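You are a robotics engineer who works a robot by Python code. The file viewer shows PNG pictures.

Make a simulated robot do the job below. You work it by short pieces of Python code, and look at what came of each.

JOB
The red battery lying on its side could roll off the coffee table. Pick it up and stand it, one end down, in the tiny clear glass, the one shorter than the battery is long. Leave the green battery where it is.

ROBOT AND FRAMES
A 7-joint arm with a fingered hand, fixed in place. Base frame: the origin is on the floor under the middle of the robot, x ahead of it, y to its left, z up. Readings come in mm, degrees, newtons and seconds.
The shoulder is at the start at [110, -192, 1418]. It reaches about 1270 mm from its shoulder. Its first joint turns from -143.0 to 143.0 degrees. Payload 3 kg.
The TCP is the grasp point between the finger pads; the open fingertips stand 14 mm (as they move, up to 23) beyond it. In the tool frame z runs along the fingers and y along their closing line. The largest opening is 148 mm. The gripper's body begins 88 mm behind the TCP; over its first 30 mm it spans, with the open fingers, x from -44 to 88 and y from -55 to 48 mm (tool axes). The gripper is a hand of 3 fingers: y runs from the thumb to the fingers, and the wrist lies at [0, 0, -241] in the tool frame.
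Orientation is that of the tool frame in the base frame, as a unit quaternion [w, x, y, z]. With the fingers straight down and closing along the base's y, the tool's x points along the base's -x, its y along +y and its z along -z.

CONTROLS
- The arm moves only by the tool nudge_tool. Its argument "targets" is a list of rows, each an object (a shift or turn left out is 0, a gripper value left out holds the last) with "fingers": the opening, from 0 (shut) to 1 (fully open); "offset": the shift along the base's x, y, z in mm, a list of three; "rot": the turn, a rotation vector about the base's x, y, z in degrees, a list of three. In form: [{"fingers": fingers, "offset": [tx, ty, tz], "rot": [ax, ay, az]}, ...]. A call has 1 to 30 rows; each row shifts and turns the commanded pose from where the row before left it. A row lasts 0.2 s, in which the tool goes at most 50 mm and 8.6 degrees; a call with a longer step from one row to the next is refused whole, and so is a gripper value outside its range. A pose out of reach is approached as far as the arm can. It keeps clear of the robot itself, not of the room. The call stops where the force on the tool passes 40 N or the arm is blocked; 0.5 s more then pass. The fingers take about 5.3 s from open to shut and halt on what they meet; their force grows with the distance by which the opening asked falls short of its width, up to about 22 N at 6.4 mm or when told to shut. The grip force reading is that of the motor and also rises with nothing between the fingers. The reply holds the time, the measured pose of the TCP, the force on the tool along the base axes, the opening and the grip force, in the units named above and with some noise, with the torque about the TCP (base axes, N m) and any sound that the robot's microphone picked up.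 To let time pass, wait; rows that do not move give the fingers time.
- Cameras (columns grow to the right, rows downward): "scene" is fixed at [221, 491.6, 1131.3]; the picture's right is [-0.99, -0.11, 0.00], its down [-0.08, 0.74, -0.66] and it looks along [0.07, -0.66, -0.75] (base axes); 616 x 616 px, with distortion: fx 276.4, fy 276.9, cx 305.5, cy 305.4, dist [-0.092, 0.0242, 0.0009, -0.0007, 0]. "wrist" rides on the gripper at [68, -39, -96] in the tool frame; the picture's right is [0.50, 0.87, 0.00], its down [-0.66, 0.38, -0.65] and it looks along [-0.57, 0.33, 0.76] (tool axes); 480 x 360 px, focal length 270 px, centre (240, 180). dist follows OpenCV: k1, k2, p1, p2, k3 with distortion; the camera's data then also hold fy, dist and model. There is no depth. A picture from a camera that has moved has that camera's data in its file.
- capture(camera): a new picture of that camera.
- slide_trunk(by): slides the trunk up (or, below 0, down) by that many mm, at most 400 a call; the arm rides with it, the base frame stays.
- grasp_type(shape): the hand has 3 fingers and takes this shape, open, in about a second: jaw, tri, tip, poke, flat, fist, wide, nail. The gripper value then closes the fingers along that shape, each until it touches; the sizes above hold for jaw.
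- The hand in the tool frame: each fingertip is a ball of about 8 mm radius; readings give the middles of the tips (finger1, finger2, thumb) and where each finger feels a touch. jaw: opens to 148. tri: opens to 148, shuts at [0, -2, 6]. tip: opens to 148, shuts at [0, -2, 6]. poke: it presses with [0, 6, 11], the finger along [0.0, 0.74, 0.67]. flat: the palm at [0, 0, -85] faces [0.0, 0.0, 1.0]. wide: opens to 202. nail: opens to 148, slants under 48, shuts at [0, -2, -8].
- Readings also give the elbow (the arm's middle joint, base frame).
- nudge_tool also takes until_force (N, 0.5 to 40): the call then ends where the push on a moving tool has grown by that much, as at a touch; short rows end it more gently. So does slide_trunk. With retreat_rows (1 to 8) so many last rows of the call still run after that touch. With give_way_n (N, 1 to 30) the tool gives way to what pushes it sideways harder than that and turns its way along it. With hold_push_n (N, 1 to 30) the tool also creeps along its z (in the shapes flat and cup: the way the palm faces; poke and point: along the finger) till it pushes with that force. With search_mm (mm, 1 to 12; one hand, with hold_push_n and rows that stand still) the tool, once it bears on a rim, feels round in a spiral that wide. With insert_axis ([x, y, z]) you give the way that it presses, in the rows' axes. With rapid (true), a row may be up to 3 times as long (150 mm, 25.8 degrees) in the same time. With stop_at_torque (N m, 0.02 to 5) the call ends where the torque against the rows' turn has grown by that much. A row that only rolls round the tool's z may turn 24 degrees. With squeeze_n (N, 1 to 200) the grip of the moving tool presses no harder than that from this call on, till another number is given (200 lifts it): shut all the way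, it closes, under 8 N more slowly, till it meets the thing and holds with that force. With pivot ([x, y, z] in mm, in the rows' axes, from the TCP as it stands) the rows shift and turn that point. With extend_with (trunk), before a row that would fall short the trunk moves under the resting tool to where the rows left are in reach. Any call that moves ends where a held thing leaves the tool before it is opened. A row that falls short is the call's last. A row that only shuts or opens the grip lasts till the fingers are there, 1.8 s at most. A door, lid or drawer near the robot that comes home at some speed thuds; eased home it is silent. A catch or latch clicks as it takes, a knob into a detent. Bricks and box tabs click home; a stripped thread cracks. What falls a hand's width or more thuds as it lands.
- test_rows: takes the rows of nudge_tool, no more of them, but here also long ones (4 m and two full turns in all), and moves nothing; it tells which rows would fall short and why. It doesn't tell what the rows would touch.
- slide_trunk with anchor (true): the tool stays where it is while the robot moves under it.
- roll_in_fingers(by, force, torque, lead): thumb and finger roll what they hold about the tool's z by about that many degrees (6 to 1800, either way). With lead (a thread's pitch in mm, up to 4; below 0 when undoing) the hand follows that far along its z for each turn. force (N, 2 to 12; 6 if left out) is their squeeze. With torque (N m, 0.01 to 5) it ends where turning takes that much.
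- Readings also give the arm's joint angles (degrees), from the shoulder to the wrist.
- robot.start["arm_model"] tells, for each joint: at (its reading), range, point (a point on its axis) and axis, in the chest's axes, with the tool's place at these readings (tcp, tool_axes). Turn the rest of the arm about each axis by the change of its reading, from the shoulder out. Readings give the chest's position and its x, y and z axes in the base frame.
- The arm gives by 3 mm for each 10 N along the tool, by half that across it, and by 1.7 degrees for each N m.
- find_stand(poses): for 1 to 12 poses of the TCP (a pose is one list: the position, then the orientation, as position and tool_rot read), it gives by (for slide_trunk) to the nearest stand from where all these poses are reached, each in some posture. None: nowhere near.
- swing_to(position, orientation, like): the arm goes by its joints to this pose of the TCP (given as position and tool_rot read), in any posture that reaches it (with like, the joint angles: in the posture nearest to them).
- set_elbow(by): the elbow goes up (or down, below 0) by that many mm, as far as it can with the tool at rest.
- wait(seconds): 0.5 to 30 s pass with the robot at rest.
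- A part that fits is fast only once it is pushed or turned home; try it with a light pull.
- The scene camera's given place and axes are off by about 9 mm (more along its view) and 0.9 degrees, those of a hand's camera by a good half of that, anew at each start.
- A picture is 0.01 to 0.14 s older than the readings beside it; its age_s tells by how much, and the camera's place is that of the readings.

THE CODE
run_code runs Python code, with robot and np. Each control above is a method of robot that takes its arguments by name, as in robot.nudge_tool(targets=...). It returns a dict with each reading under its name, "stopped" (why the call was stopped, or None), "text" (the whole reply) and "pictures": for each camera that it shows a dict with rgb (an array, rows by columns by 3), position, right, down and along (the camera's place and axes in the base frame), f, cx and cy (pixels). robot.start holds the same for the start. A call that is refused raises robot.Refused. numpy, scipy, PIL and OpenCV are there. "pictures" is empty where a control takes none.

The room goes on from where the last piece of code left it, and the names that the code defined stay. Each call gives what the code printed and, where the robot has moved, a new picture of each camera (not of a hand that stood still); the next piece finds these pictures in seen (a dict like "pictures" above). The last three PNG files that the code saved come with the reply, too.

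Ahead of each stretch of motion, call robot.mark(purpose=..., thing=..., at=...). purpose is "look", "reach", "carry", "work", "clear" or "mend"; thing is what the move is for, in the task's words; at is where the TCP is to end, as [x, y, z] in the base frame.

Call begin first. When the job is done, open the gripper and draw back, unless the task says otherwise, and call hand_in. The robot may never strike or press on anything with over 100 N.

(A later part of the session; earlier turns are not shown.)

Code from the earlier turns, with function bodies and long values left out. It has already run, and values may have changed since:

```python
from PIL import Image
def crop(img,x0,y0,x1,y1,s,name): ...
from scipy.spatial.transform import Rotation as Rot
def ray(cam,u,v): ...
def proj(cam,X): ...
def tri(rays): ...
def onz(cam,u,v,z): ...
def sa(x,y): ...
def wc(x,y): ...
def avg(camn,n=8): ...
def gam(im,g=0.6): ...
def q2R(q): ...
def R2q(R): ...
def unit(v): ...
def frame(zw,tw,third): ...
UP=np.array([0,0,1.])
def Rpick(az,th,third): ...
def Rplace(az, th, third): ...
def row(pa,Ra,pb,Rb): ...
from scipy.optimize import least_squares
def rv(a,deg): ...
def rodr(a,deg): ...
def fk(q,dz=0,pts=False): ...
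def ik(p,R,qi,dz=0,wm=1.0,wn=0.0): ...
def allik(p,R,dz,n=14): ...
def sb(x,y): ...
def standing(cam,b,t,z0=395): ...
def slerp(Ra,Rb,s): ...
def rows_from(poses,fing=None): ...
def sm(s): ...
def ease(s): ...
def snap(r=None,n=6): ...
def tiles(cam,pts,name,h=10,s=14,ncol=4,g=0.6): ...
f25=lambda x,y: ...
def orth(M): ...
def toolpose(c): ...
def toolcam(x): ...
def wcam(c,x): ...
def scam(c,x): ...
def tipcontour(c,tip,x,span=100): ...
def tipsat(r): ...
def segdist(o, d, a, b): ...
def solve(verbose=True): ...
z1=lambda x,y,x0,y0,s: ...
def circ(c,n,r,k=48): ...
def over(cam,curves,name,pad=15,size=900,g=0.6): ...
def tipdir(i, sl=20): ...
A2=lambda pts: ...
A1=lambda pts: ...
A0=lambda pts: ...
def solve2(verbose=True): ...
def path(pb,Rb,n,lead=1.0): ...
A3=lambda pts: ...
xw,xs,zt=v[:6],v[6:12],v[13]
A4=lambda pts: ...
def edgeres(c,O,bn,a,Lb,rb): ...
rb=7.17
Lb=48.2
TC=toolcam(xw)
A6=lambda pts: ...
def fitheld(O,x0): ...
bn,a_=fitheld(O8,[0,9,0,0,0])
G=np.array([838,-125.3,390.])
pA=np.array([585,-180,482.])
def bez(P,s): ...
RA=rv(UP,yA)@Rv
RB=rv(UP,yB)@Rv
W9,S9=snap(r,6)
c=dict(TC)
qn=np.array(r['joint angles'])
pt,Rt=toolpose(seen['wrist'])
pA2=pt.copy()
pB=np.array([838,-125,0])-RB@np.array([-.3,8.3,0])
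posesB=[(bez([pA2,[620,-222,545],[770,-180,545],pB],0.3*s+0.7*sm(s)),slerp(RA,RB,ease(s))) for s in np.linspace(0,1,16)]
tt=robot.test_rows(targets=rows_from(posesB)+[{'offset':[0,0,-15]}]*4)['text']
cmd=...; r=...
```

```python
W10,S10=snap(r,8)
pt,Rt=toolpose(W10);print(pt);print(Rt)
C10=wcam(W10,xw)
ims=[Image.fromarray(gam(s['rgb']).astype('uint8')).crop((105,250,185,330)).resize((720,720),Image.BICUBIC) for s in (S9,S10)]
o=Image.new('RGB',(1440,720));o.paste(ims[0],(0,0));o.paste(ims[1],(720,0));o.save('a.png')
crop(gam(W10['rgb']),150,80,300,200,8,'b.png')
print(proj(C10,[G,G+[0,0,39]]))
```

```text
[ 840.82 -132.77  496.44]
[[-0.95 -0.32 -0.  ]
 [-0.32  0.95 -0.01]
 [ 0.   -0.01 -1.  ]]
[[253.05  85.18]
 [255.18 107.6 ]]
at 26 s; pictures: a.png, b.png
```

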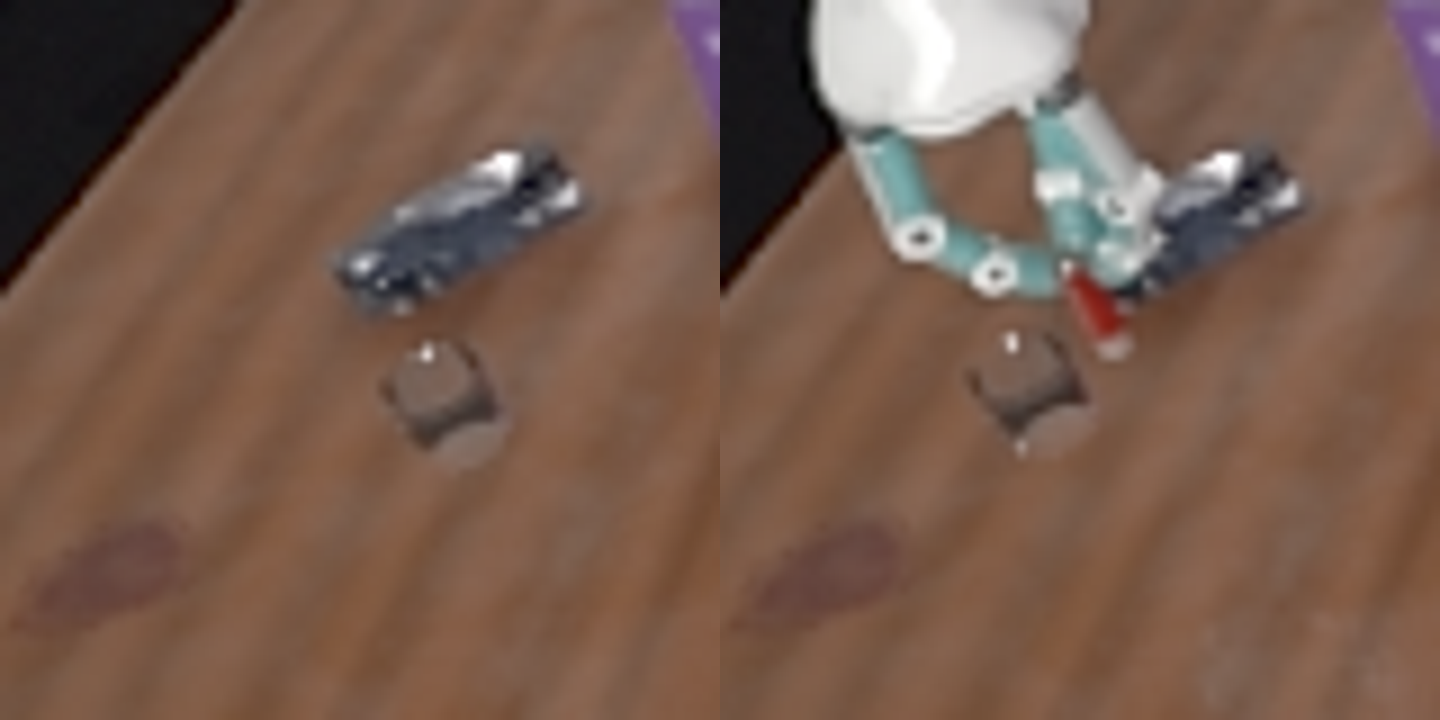

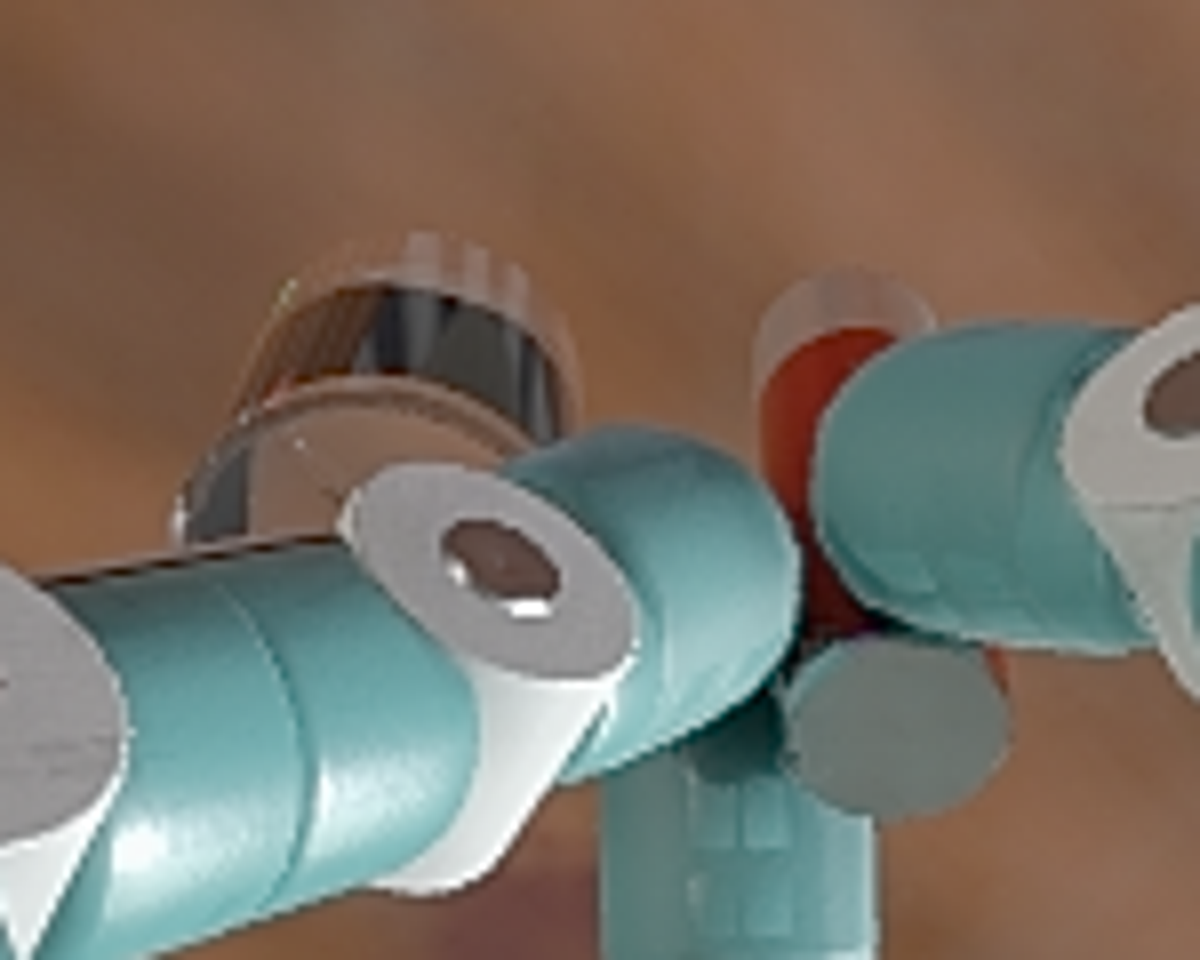

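```python
A10=lambda pts:[z1(x,y,150,80,8) for x,y in pts]
def cres(c,cen,rad,pts):
    cv=proj(c,circ(cen,UP,rad,120));out=[]
    for p in pts:
        j=np.argmin(np.linalg.norm((cv[1:]+cv[:-1])/2-p,axis=1));u=unit(cv[j+1]-cv[j]);w=p-cv[j];out.append(u[0]*w[1]-u[1]*w[0])
    return np.array(out)
rimp=A10([(172,525),(190,478),(240,424),(300,389),(370,373),(440,381),(500,410),(535,440)])
basp=A10([(290,285),(350,246),(425,232),(475,243),(520,266),(560,312),(582,385)])
CS10=scam(S10,xs)
gs=z1(1018-720,370,105,250,9)
f=lambda v:np.r_[cres(C10,[v[0],v[1],390+v[2]],v[3],rimp),cres(C10,[v[0],v[1],390],v[4],basp),(v[3]-20.3)/1,(v[2]-39)/1.5]
s=least_squares(f,[895,-122,39,20,17]);print(s.x,s.fun.round(1))
print('scene',onz(CS10,*gs,429),'before',onz(CS10,*z1(432,380,105,250,9),429))
G2=np.array([s.x[0],s.x[1],390]);GH,GR,GB=s.x[2:]
over(C10,[circ(G2,UP,GB),circ(G2+[0,0,GH],UP,GR)],'a.png',pad=8)
O10={'side':A10([(753,375),(758,450),(1005,675),(932,320)]),'pos':A10([(765,315),(800,280),(845,268),(895,282)]),'neg':A10([(786,728),(818,672),(892,638),(970,656),(1010,715),(980,782),(900,815),(822,788)])}
bn,a_=fitheld(O10,[0,9,0,0,0]);print('world',pt+Rt@bn,pt+Rt@(bn+Lb*a_),(Rt@a_).round(3).tolist())
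over(CS10,[circ(G2,UP,GB),circ(G2+[0,0,GH],UP,GR),circ(pt+Rt@bn,UP,rb,16),circ(pt+Rt@(bn+Lb*a_),UP,rb,16)],'b.png',pad=8)
d=G2-(pt+Rt@(bn+Lb*a_));d[2]=0;print(d)
print(robot.test_rows(targets=[{'offset':d.tolist()}]+[{'offset':[0,0,-10]}]*6)['text'])
for dz in (-185,-230,-260,-290):
    print(dz,ik(pt+d+[0,0,-55],RB,np.array(r['joint angles']),dz),ik(pt+d,RB,np.array(r['joint angles']),dz),ik(pt,RB,np.array(r['joint angles']),dz))
```

```text
[ 893.13 -126.36   37.72   20.43   16.3 ] [ 0.2 -0.4 -0.9 -0.2  0.6  0.8  0.4 -0.2  1.1 -0.2 -0.2 -0.4 -0.2 -0.4  0.2  0.1 -0.9]
scene [ 895.62 -122.86  429.  ] before [ 835.81 -123.54  429.  ]
a.png 163 100 11
[-0.09  8.72  0.51 -1.99  0.41] [ 0.   0.2 -0.5  0.1  0.3  0.1  0.1  0.3  0.5  0.8  0.6  1.   0.9  0.7  0.5  1.3 -0.7] pinch from end 5.485180001729023 axis pt [-0.28  8.68  5.99]
world [ 838.09 -124.48  495.86] [ 839.76 -124.62  447.69] [0.035, -0.003, -0.999]
b.png 125 268 21
[53.37 -1.74  0.  ]
would fall short: row 4, 5, 6, 7 (row 4: the arm can't take that pose from this posture; short by 12.0 mm and 0.0 degrees; the last pose is in reach with the trunk moved by -50.0 mm; with extend_with the robot looks for a place from which the rows are in reach)
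fingertips at the last pose, as now bent (base frame): [[881.0, -136.0, 431.0], [905.0, -128.0, 431.0], [897.0, -143.0, 433.0]]
-185 (array([  -4.35,   23.18,   -0.03,    0.49,   -0.53,  -23.08, -104.23]), np.float64(11.579652941185074)) (array([ -15.08,   25.11,    7.  ,   -0.5 ,    3.17,  -24.54, -108.17]), np.float64(0.00973133423955338)) (array([ -42.78,   25.45,   24.52,   -2.97,   10.5 ,  -23.06, -117.97]), np.float64(0.04434762096361968))
-230 (array([   0.04,   24.7 ,   -2.9 ,   -0.1 ,   -2.16,  -24.55, -102.66]), np.float64(0.02705484390349413)) (array([ -27.46,   25.92,   15.28,   -0.35,    5.86,  -25.96, -112.53]), np.float64(0.011416797226649072)) (array([ -41.58,   17.6 ,   25.56,    8.96,   27.99,  -32.99, -107.02]), np.float64(0.04441847946596816))
-260 (array([ -22.01,   25.41,   11.6 ,   -0.37,    5.08,  -25.23, -110.63]), np.float64(0.009618782297868915)) (array([ -32.1 ,   26.6 ,   18.46,   -0.31,    5.72,  -26.81, -114.12]), np.float64(0.015588082929890137)) (array([ -40.77,   17.31,   26.14,   10.62,   29.79,  -34.85, -105.24]), np.float64(0.04706052282253768))
-290 (array([ -28.35,   26.03,   15.88,   -0.34,    5.9 ,  -26.1 , -112.83]), np.float64(0.011941853656264644)) (array([ -35.57,   27.32,   20.88,   -0.18,    4.94,  -27.69, -115.29]), np.float64(0.021952973200814192)) (array([ -40.47,   17.38,   26.89,   11.75,   31.13,  -36.38, -104.14]), np.float64(0.05184681098679824))
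at 26 s; pictures: scene, wrist, a.png, b.png
```

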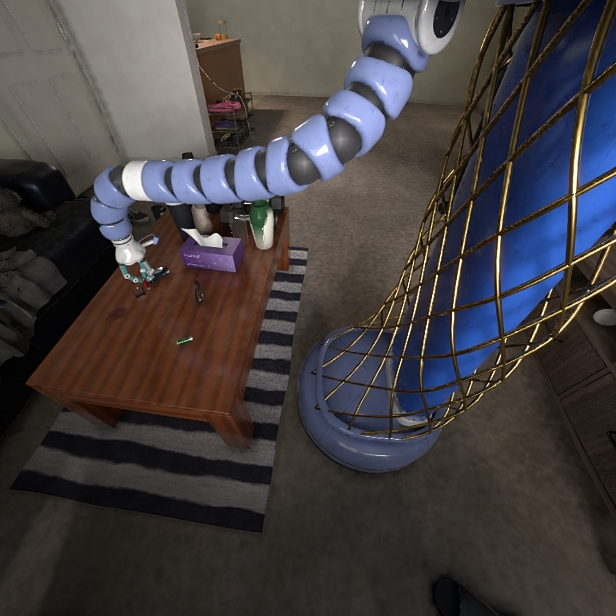

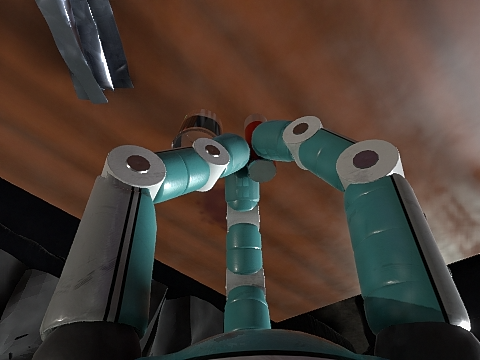

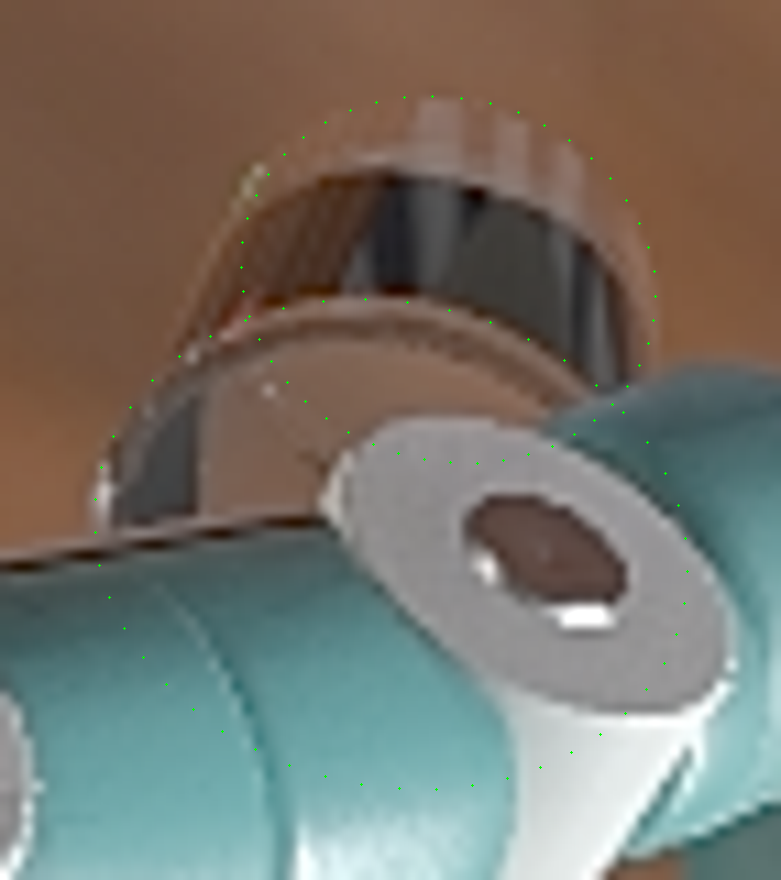

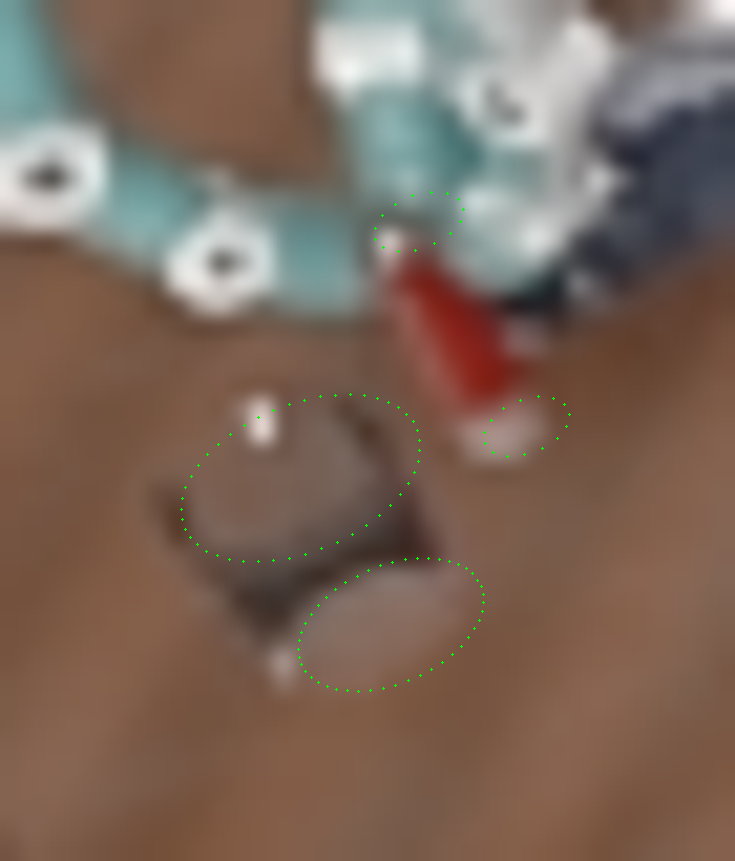

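```python
dR=Rot.from_rotvec([0.6,1.4,0],degrees=True).as_matrix()
d=G2-(pt+dR@Rt@(bn+Lb*a_));d[2]=0;print(d)
poses=[(cmd[0]+d*ease(s),slerp(cmd[1],dR@cmd[1],ease(s))) for s in np.linspace(0,1,7)]
print(robot.test_rows(targets=rows_from(poses)+[{'offset':[0,0,-5]}]*5)['text'])
tt=robot.test_rows(targets=rows_from(poses))['text'];print(tt)
if tt.startswith('every'):
    robot.mark(purpose='carry',thing='red battery',at=[float(pt[0]+d[0]),float(pt[1]+d[1]),450])
    r=robot.nudge_tool(targets=rows_from(poses));print(r['text']);cmd=poses[-1]
```

```text
[54.56 -2.25  0.  ]
would fall short: row 7, 10 (row 7: the arm can't take that pose from this posture; short by 6.0 mm and 0.0 degrees; the last pose is in reach with the trunk moved by -50.0 mm; with extend_with the robot looks for a place from which the rows are in reach)
fingertips at the last pose, as now bent (base frame): [[882.0, -136.0, 466.0], [906.0, -128.0, 466.0], [898.0, -144.0, 468.0]]
every row is in reach
fingertips at the last pose, as now bent (base frame): [[882.0, -136.0, 491.0], [906.0, -128.0, 491.0], [898.0, -144.0, 493.0]]
t: 29.2
position: [895.3, -136.3, 496.6]
tool_rot: [-0.009, -0.162, 0.987, 0.003]
force: [1.0, 0.2, 0.2]
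wrist_torque: [-0.02, 0.01, -0.01]
opening: 12.2
grip_force: 5.9
shape: jaw
fingertips: [[12.8, 3.9, 5.2], [-12.0, 4.5, 5.6], [-0.3, -8.4, 3.3]]
touch: [[6.6, 5.3, 5.1], [-5.9, 4.9, 4.9], -]
joint angles: [-5.7, 23.6, 1.0, 2.3, 0.9, -27.0, -105.1]
elbow: [653.8, -150.1, 886.1]
joints allow a turn about the tool's z of: [0.0, 0.0]
trunk travel left (down, up): [-351.0, 539.0]
chest position: [1.9, -2.4, 1150.6]
chest axes: [[1.0, -0.0001, -0.0024], [0.0001, 1.0, 0.0011], [0.0024, -0.0011, 1.0]]
at 29 s; pictures: scene, wrist
```

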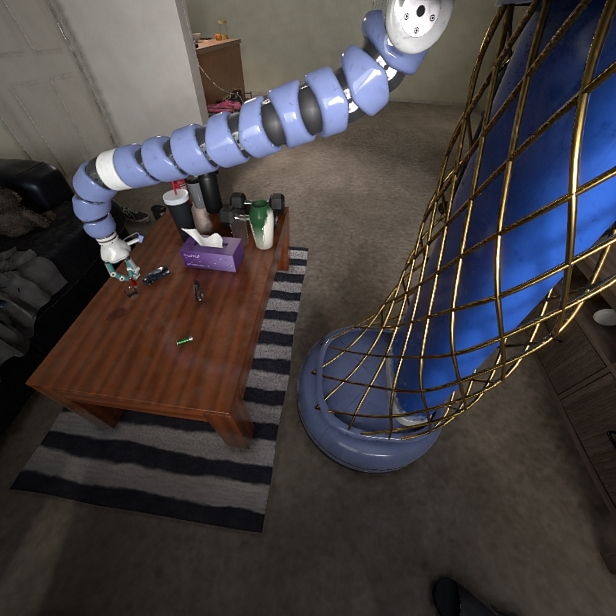

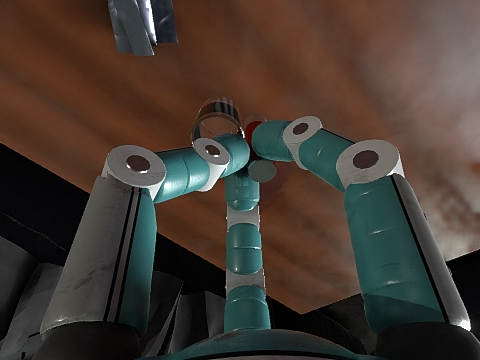

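```python
import time
Wa=seen['wrist'];Sa=seen['scene']
r=robot.wait(seconds=1.0);print(r['text'])
Wb=robot.capture(camera='wrist')['pictures']['wrist'];Sb=robot.capture(camera='scene')['pictures']['scene']
def side(cs,box,s,name):
    ims=[Image.fromarray(gam(c['rgb'].astype(float)).astype('uint8')).crop(box).resize(((box[2]-box[0])*s,(box[3]-box[1])*s),Image.BICUBIC) for c in cs]
    w,h=ims[0].size;o=Image.new('RGB',(w*len(ims),h))
    for i,im in enumerate(ims):o.paste(im,(i*w,0))
    o.save(name)
side([Wa,Wb],(170,70,290,190),7,'a.png');side([S10,Sa,Sb],(105,260,175,330),8,'b.png')
```

```text
t: 30.2
position: [895.3, -136.1, 496.5]
tool_rot: [-0.009, -0.162, 0.987, 0.003]
force: [-0.4, -0.1, 0.0]
mean force: [0.08, -0.03, -0.15]
wrist_torque: [0.03, -0.06, -0.02]
opening: 12.2
grip_force: 5.9
shape: jaw
fingertips: [[12.8, 3.9, 5.2], [-12.0, 4.5, 5.6], [-0.3, -8.4, 3.3]]
touch: [[6.3, 4.6, 4.6], [-5.9, 4.8, 4.6], -]
joint angles: [-5.7, 23.6, 1.1, 2.3, 0.9, -27.0, -105.1]
elbow: [653.8, -150.1, 886.1]
trunk travel left (down, up): [-351.0, 539.0]
chest position: [1.9, -2.4, 1150.6]
chest axes: [[1.0, 0.0, -0.0024], [0.0, 1.0, 0.0011], [0.0024, -0.0011, 1.0]]
at 30 s; pictures: scene, wrist, a.png, b.png
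```

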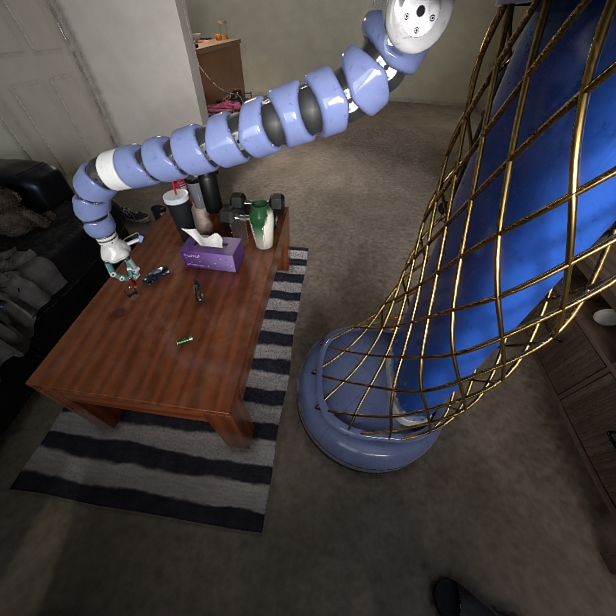

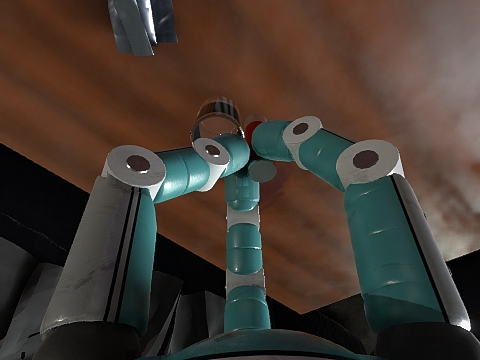

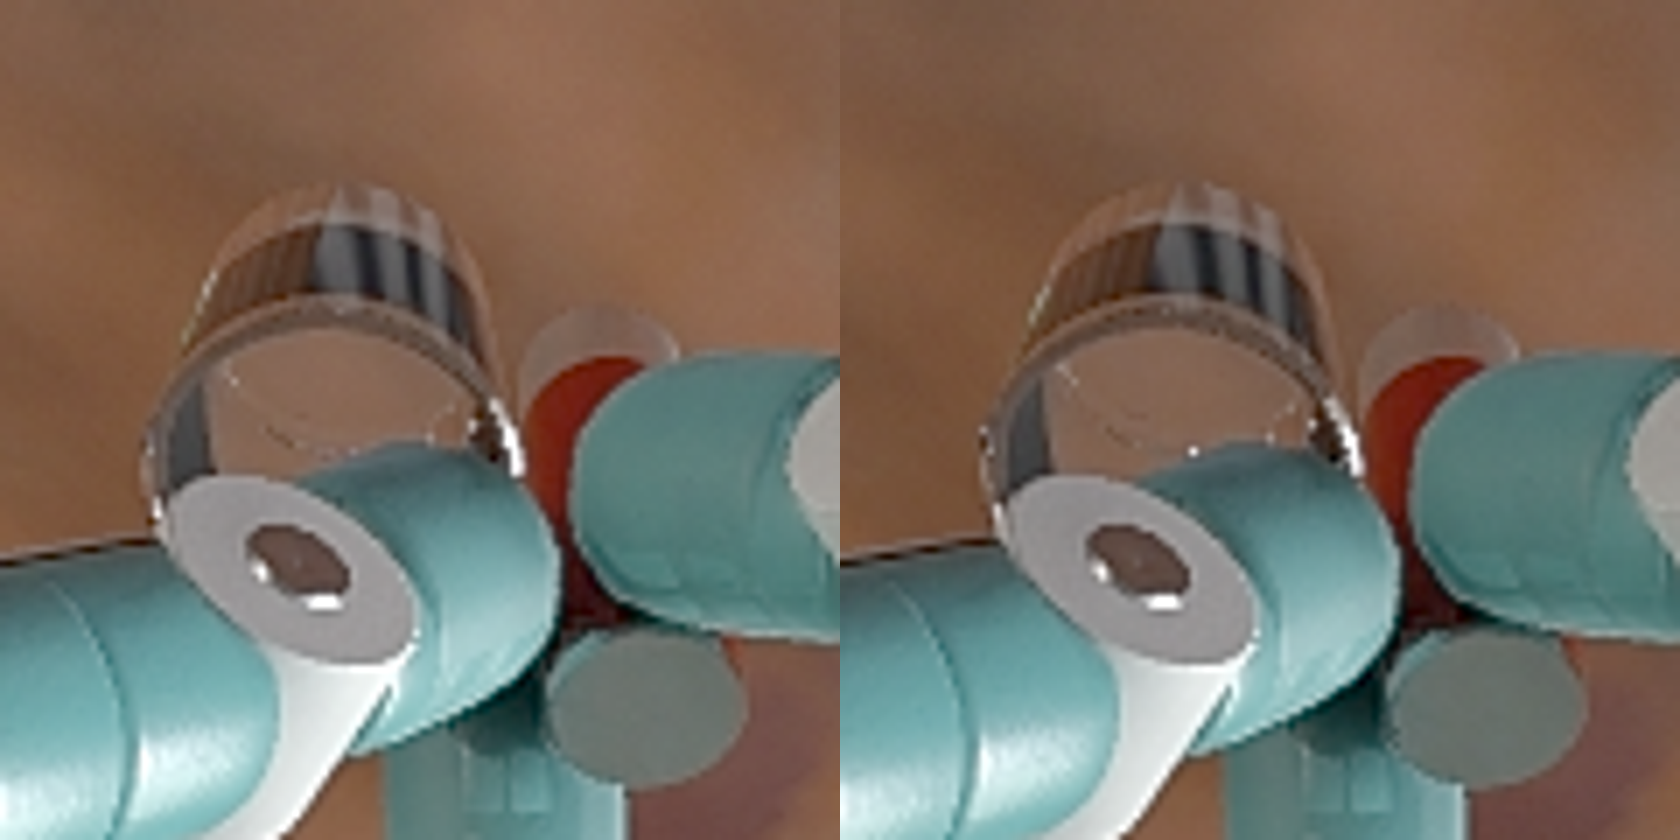

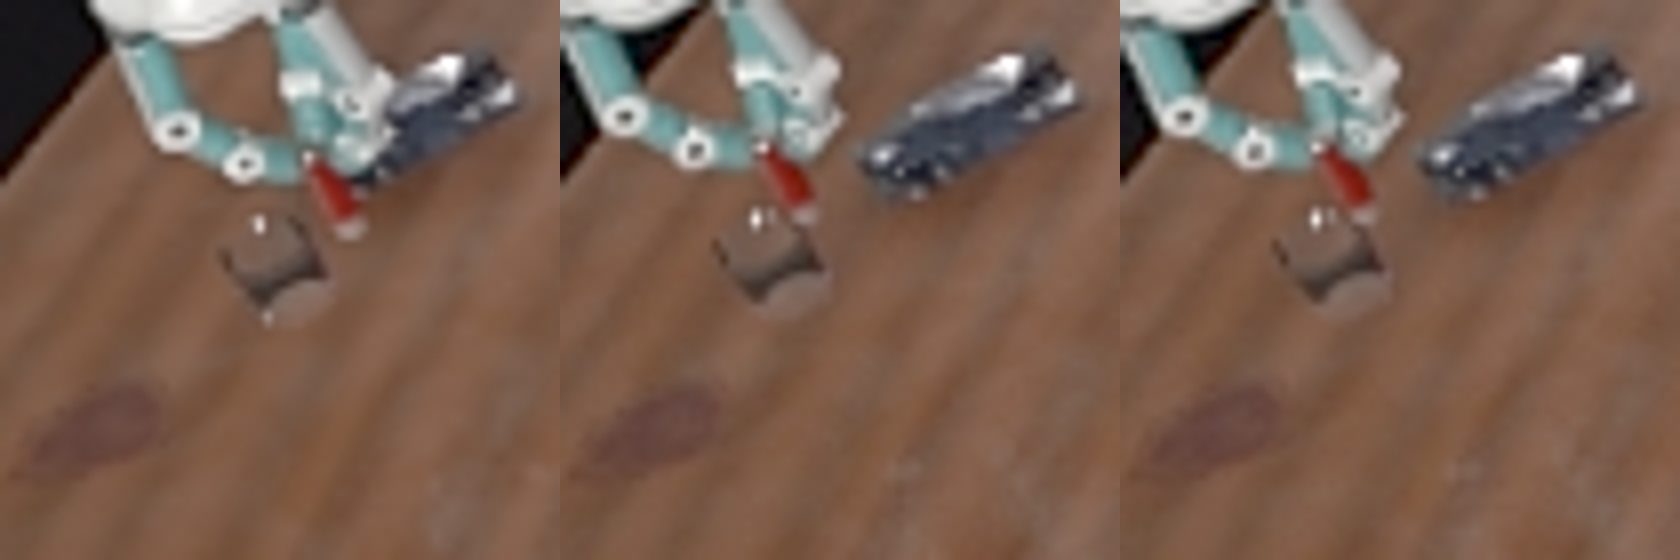

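```python
W11,S11=snap(r,8)
pt,Rt=toolpose(W11);print(pt);C11=wcam(W11,xw)
A11=lambda pts:[z1(x,y,170,70,7) for x,y in pts]
rimp=A11([(152,522),(139,465),(152,410),(195,352),(260,310),(340,295),(410,312),(470,355),(508,410),(524,465)])
basp=A11([(222,245),(255,207),(300,186),(350,181),(400,192),(440,215),(470,255)])
f=lambda v:np.r_[cres(C11,[v[0],v[1],390+v[2]],v[3],rimp),cres(C11,[v[0],v[1],390],v[4],basp),(v[3]-20.3)/1,(v[2]-38.5)/1.5]
s=least_squares(f,[926,-126,38,20,16.5]);print(s.x,s.fun.round(1))
G3=np.array([s.x[0],s.x[1],390]);GH,GR,GB=s.x[2:]
flo=A11([(232,380),(280,435),(350,452),(432,440),(470,398)])
s2=least_squares(lambda v:cres(C11,G3+[0,0,v[0]],v[1],flo),[5,14]);print('floor',s2.x,s2.fun)
over(C11,[circ(G3,UP,GB),circ(G3+[0,0,GH],UP,GR)],'a.png',pad=8)
d=G3-(pt+Rt@(bn+Lb*a_));d[2]=0;print(d,(Rt@a_).round(3).tolist())
qn=np.array(r['joint angles'])
print(robot.find_stand(poses=[list(map(float,pt+d+[0,0,-55]))+R2q(cmd[1]),list(map(float,pt))+R2q(cmd[1])])['text'])
for dz in (-300,-350,-400,-450,-500):
    o=[]
    for ex in (0,15,30,45):
        q,e=ik(pt+d+[ex,0,-55],cmd[1],np.array([-35,22,20,5,20,-32,-108.]),dz);o.append(round(e,1))
        if ex==0:qq=q
    q2,e2=ik(pt,cmd[1],np.array([-35,22,20,5,20,-32,-108.]),dz)
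    print(dz,o,qq,fk(qq,dz,True)[2][:12,2].min(),q2,round(e2,1))
```

```text
[ 893.04 -135.71  497.  ]
[ 925.13 -127.54   38.01   20.11   16.28] [ 0.3  0.2 -0.4 -0.8 -0.1  0.8  0.6 -0.  -0.4 -0.1  0.3  0.2 -0.2 -0.3 -0.2  0.1 -0.  -0.2 -0.3]
floor [ 5.8  16.49] [-1.43 -0.23 -0.27  1.25  0.69]
a.png 181 87 11
[34.04 -0.42  0.  ] [0.016, 0.006, -1.0]
by: -300.0
-300 [np.float64(8.1), np.float64(17.3), np.float64(26.5), np.float64(35.8)] [  -3.82   26.22    0.      0.63    0.21  -26.94 -105.02] 801.3359665279227 [ -33.74   27.89   20.     -0.4     4.09  -28.27 -115.35] 0.0
-350 [np.float64(0.0), np.float64(8.9), np.float64(18.1), np.float64(27.4)] [  -1.02   27.89   -1.9    -0.01   -0.19  -28.28 -103.99] 798.6182215068698 [ -37.78   29.04   22.82    0.11    2.02  -29.89 -116.68] 0.0
-400 [np.float64(0.0), np.float64(2.6), np.float64(11.8), np.float64(21.0)] [ -19.82   29.22   10.92   -0.12    0.96  -29.52 -110.84] 794.9891101498608 [ -40.25   30.13   24.49    0.86   -0.35  -31.65 -117.56] 0.0
-450 [np.float64(0.0), np.float64(0.0), np.float64(7.4), np.float64(16.6)] [ -24.6    30.35   14.19    0.26   -0.45  -31.07 -112.59] 774.9585072982973 [ -41.41   31.25   25.18    1.66   -2.99  -33.42 -118.17] 0.0
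-500 [np.float64(0.0), np.float64(0.0), np.float64(4.9), np.float64(14.2)] [ -26.83   31.52   15.66    0.69   -2.35  -32.62 -113.48] 728.6396153929845 [ -41.41   32.44   24.99    2.35   -5.87  -35.1  -118.56] 0.0
at 30 s; pictures: scene, wrist, a.png
```

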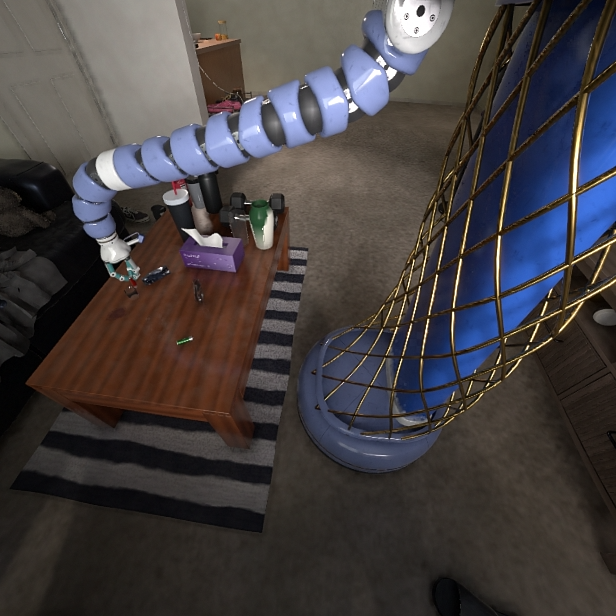

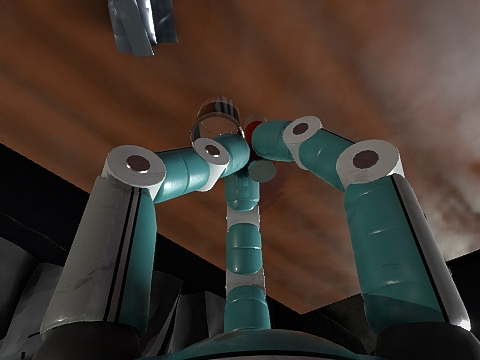

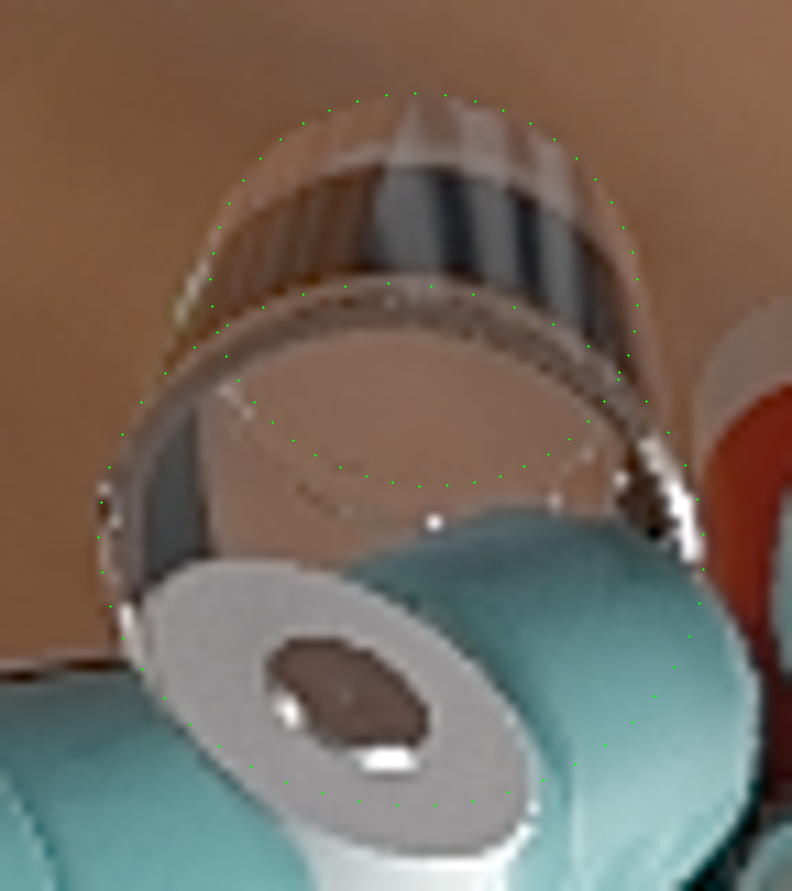

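```python
robot.mark(purpose='carry',thing='red battery',at=[927,-136,446])
r=robot.slide_trunk(by=-280,anchor=True);print(r['text'])
c=robot.capture(camera='wrist')['pictures']['wrist'];pt,Rt=toolpose(c);print(pt,(Rt@a_).round(3).tolist())
d=G3-(pt+Rt@(bn+Lb*a_));d[2]=488-pt[2];print(d)
poses=[(pt+d*ease(s),Rt) for s in np.linspace(0,1,6)]
tt=robot.test_rows(targets=rows_from(poses)+[{'offset':[0,0,-10]}]*5)['text'];print(tt)
if tt.startswith('every') and r['stopped'] is None:
    r=robot.nudge_tool(targets=rows_from(poses));print(r['text'])
```

```text
t: 30.7
position: [895.3, -136.1, 496.5]
tool_rot: [-0.009, -0.162, 0.987, 0.003]
force: [-0.2, -0.3, 0.6]
wrist_torque: [-0.01, 0.02, -0.02]
opening: 12.2
grip_force: 6.0
shape: jaw
fingertips: [[12.8, 3.9, 5.2], [-12.0, 4.5, 5.6], [-0.3, -8.4, 3.3]]
touch: [[7.6, 5.3, 5.1], [-6.5, 4.6, 5.0], -]
joint angles: [-5.7, 23.6, 1.1, 2.3, 0.9, -27.0, -105.1]
elbow: [653.8, -150.1, 886.1]
out of reach, approached as far as the arm can: row 1
trunk travel left (down, up): [-351.0, 539.0]
chest position: [1.9, -2.3, 1150.6]
chest axes: [[1.0, 0.0, -0.0024], [0.0, 1.0, 0.0011], [0.0024, -0.0011, 1.0]]
[ 893.04 -135.71  497.11] [0.016, 0.006, -1.0]
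[34.04 -0.42 -9.11]
would fall short: row 1, 2, 3, 4, 5, 6, 7, 8, 9, 10 (row 1: the arm can't take that pose from this posture; short by 5.0 mm and 0.0 degrees; the last pose is in reach with the trunk moved by -200.0 mm; with extend_with the robot looks for a place from which the rows are in reach)
fingertips at the last pose, as now bent (base frame): [[915.0, -137.0, 433.0], [938.0, -129.0, 433.0], [931.0, -144.0, 435.0]]
at 31 s; pictures: scene, wrist
```

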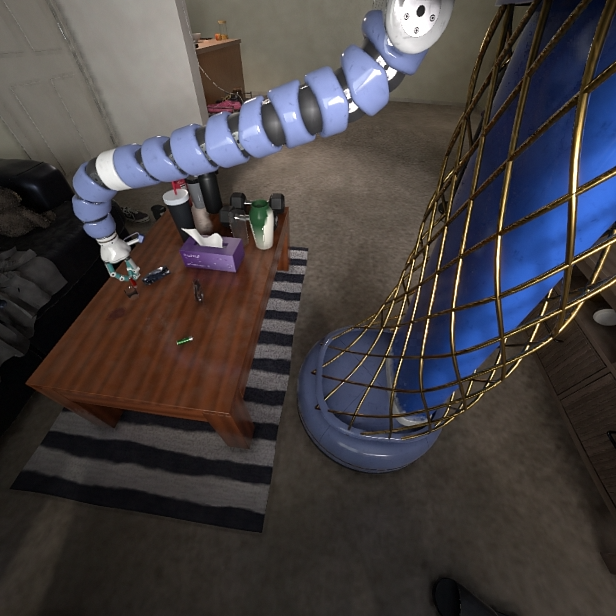

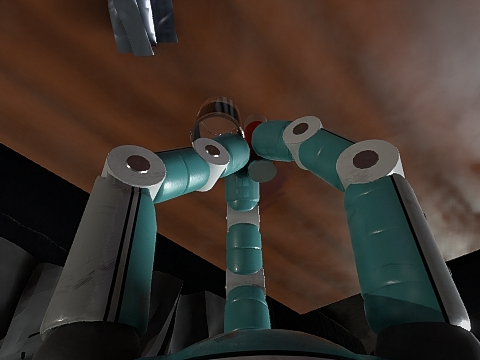

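```python
W12,S12=snap(r,6)
pt,Rt=toolpose(W12);print(pt);C12=wcam(W12,xw)
print('bottom',pt+Rt@(bn+Lb*a_),(Rt@a_).round(3).tolist())
cv_=[circ(G3,UP,GB),circ(G3+[0,0,GH],UP,GR),circ(pt+Rt@bn,UP,rb,24),circ(pt+Rt@(bn+Lb*a_),UP,rb,24)]
over(C12,cv_,'a.png',pad=12,size=1100);over(scam(S12,xs),cv_,'b.png',pad=10)
```

```text
[ 893.04 -135.71  497.11]
bottom [ 891.09 -127.12  448.47] [0.016, 0.006, -1.0]
a.png 177 82 9
b.png 115 264 19
at 31 s; pictures: a.png, b.png
```

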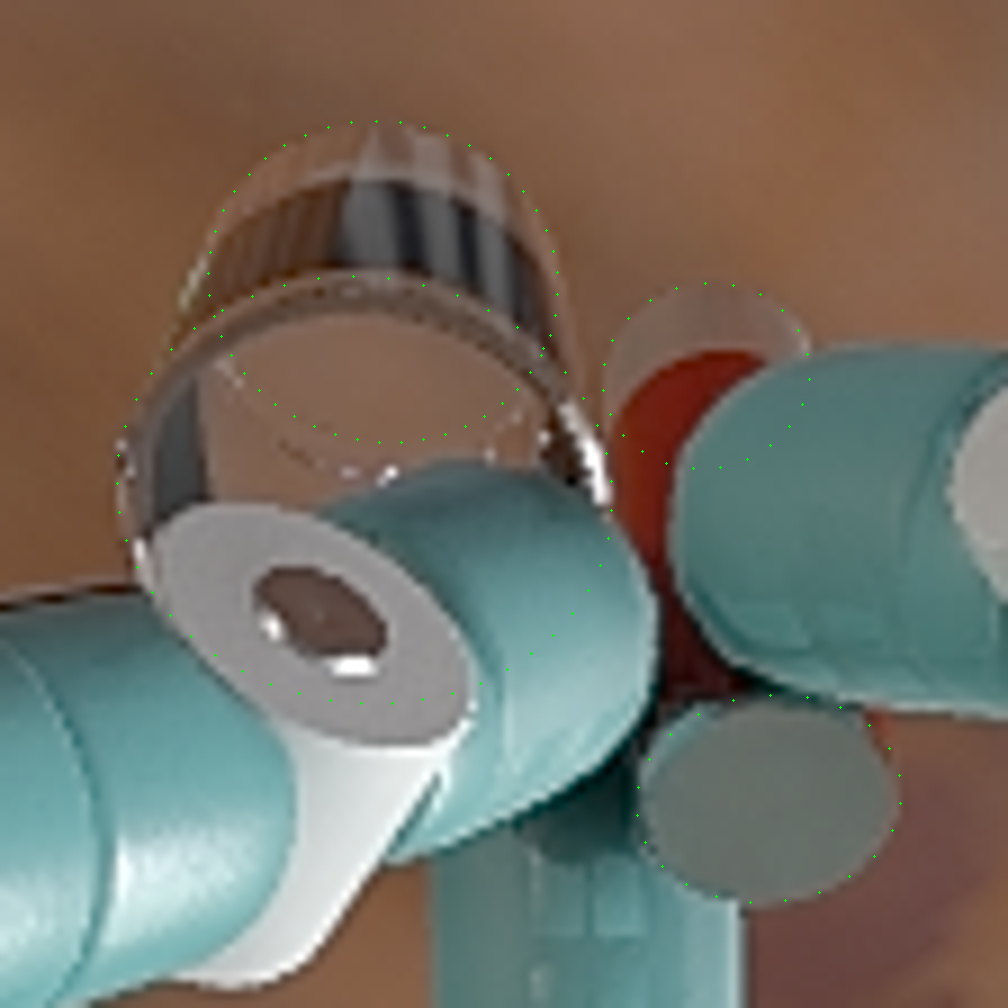

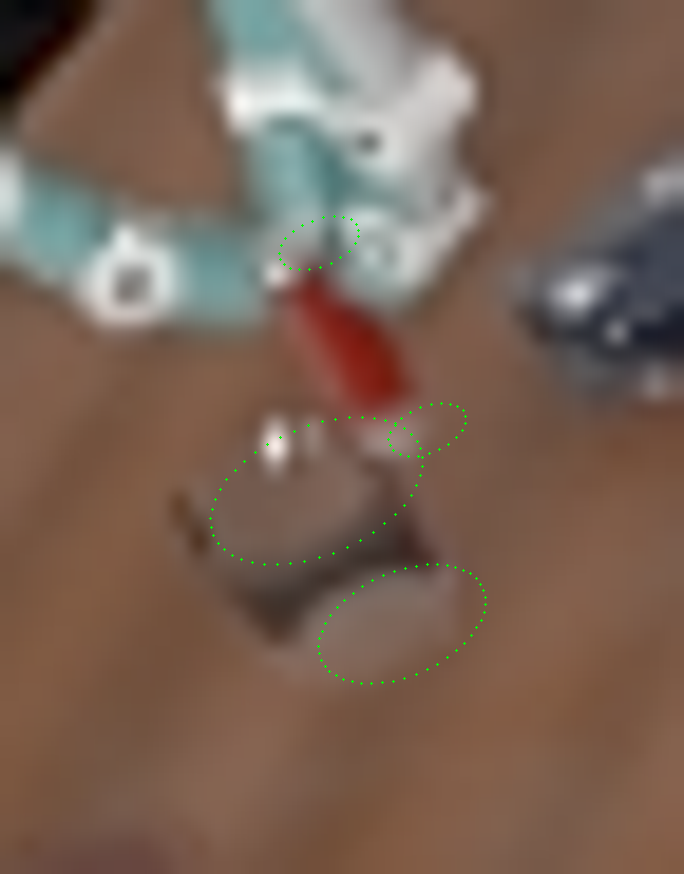

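```python
for o in ([0,0,4],[0,0,10],[-3,0,3],[-6,0,6],[-5,0,0]):
    print(o,robot.test_rows(targets=[{'offset':o}]*5)['text'].split('\n')[0])
for o in ([0,0,20],[0,0,40],[-15,0,15],[-25,0,10]):
    print(o,ik(pt+o,cmd[1],qn,-183,wm=0.2,wn=1))
```

```text
[0, 0, 4] every row is in reach
[0, 0, 10] every row is in reach
[-3, 0, 3] every row is in reach
[-6, 0, 6] every row is in reach
[-5, 0, 0] every row is in reach
[0, 0, 20] (array([  -8.69,   22.54,    3.13,    4.85,    2.57,  -29.46, -106.03]), np.float64(0.017085647962282416))
[0, 0, 40] (array([ -10.93,   21.88,    4.73,    6.75,    4.08,  -31.38, -106.3 ]), np.float64(0.019880295727824716))
[-15, 0, 15] (array([ -10.02,   20.3 ,    4.09,    8.21,    4.18,  -31.73, -105.65]), np.float64(0.02027522722071441))
[-25, 0, 10] (array([  -9.67,   19.19,    3.9 ,    9.75,    4.41,  -32.68, -105.2 ]), np.float64(0.02071875038025629))
at 31 s; pictures: scene, wrist
```

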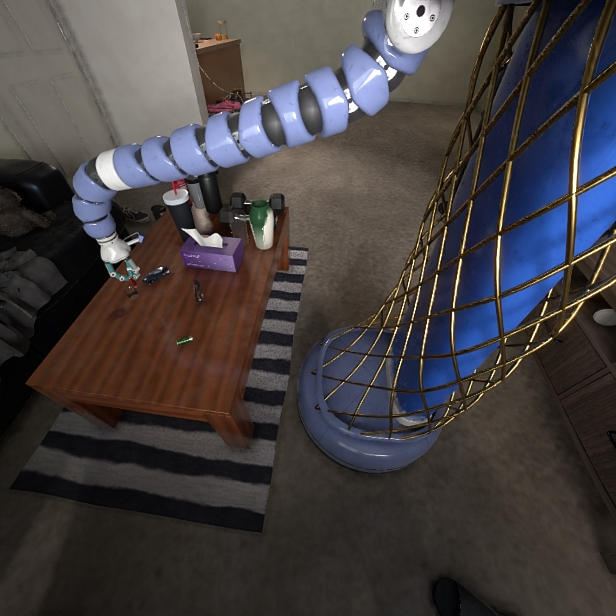

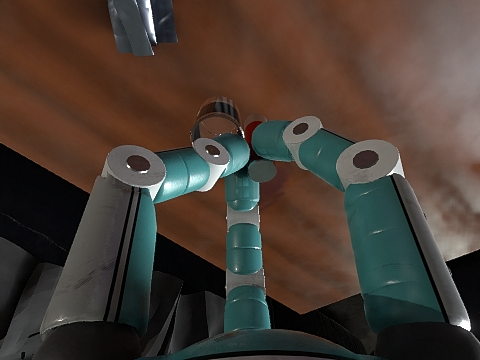

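```python
robot.mark(purpose='mend',thing='red battery',at=[883,-136,520])
r=robot.nudge_tool(targets=[{'offset':[-10*k,0,24*k]} for k in (.12,.24,.34,.3)]);print(r['text'])
r=robot.slide_trunk(by=-300,anchor=True);print(r['text'])
```

```text
t: 31.9
position: [886.1, -135.1, 519.5]
tool_rot: [-0.008, -0.162, 0.987, 0.002]
force: [0.1, -0.4, 0.6]
wrist_torque: [-0.01, 0.0, 0.0]
opening: 12.2
grip_force: 5.7
shape: jaw
fingertips: [[12.8, 3.9, 5.2], [-12.0, 4.5, 5.6], [-0.3, -8.4, 3.3]]
touch: [[6.9, 5.4, 4.8], [-5.6, 4.6, 5.7], -]
joint angles: [-6.1, 20.3, 1.3, 8.7, 1.4, -32.2, -104.6]
elbow: [628.7, -152.3, 851.8]
joints allow a turn about the tool's z of: [280.0, -70.0]
trunk travel left (down, up): [-351.0, 539.0]
chest position: [1.7, -2.4, 1150.6]
chest axes: [[1.0, 0.0, -0.0022], [0.0, 1.0, 0.0011], [0.0022, -0.0011, 1.0]]
t: 34.1
position: [886.3, -135.2, 519.7]
tool_rot: [-0.008, -0.162, 0.987, 0.003]
force: [-0.6, -0.8, 0.9]
wrist_torque: [-0.01, -0.06, -0.04]
opening: 12.2
grip_force: 6.4
shape: jaw
fingertips: [[12.8, 3.9, 5.2], [-12.0, 4.5, 5.6], [-0.3, -8.4, 3.3]]
touch: [[7.2, 4.9, 4.9], [-5.9, 5.5, 5.4], -]
joint angles: [-8.9, 20.2, 3.7, 13.6, 4.2, -38.6, -104.4]
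elbow: [631.4, -153.6, 782.9]
out of reach, approached as far as the arm can: row 1
trunk travel left (down, up): [-245.0, 645.0]
chest position: [3.0, -0.7, 1044.0]
chest axes: [[1.0, -0.0001, -0.0023], [0.0001, 1.0, 0.0011], [0.0023, -0.0011, 1.0]]
at 34 s; pictures: scene, wrist
```

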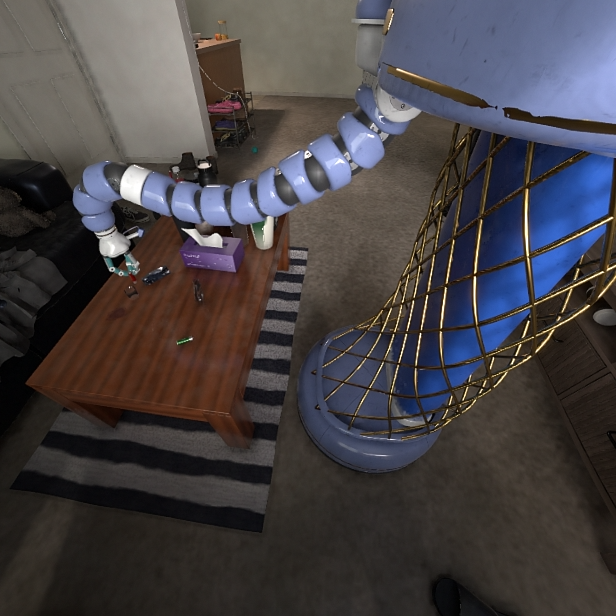

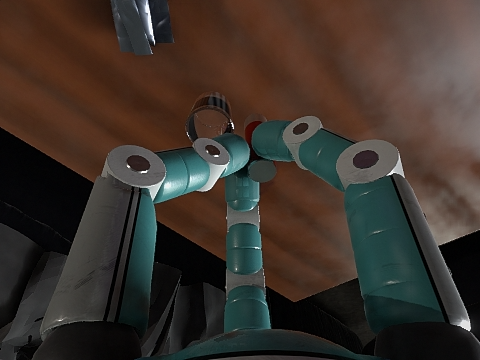

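```python
W13,S13=snap(r,6)
pt,Rt=toolpose(W13);print(pt,(Rt@a_).round(3).tolist());C13=wcam(W13,xw)
cv_=[circ(G3,UP,GB),circ(G3+[0,0,GH],UP,GR),circ(pt+Rt@bn,UP,rb,24),circ(pt+Rt@(bn+Lb*a_),UP,rb,24)]
over(C13,cv_,'a.png',pad=12,size=1100)
d=G3-(pt+Rt@(bn+Lb*a_));d[2]=0;print(d)
qn=np.array(r['joint angles'])
for up in (0,15,30,45):
    poses=[(pt+(d+[0,0,up])*ease(s),Rt) for s in np.linspace(0,1,6)]
    print(up,robot.test_rows(targets=rows_from(poses)+[{'offset':[0,0,-2]}]*25)['text'].split('\n')[0])
    print(ik(poses[-1][0],cmd[1],qn,-288.5,wm=0.2,wn=1))
```

```text
[ 884.43 -134.98  520.87] [0.019, 0.007, -1.0]
a.png 173 77 9
[42.51 -1.17  0.  ]
0 would fall short: row 25 (row 25: the arm can't take that pose from this posture; short by 3.0 mm and 0.0 degrees; the last pose is in reach with the trunk moved by -50.0 mm; with extend_with the robot looks for a place from which the rows are in reach)
(array([  -5.41,   25.64,    1.09,    4.58,    0.7 ,  -32.15, -105.46]), np.float64(0.05529895132425006))
15 every row is in reach
(array([  -5.92,   25.34,    1.46,    5.72,    0.92,  -33.39, -105.58]), np.float64(0.03620233274499922))
30 every row is in reach
(array([  -6.33,   25.22,    1.76,    6.58,    1.09,  -34.41, -105.66]), np.float64(0.02676405711700359))
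45 every row is in reach
(array([  -6.67,   25.21,    2.01,    7.27,    1.23,  -35.31, -105.72]), np.float64(0.02102121282263684))
at 34 s; pictures: scene, wrist, a.png
```

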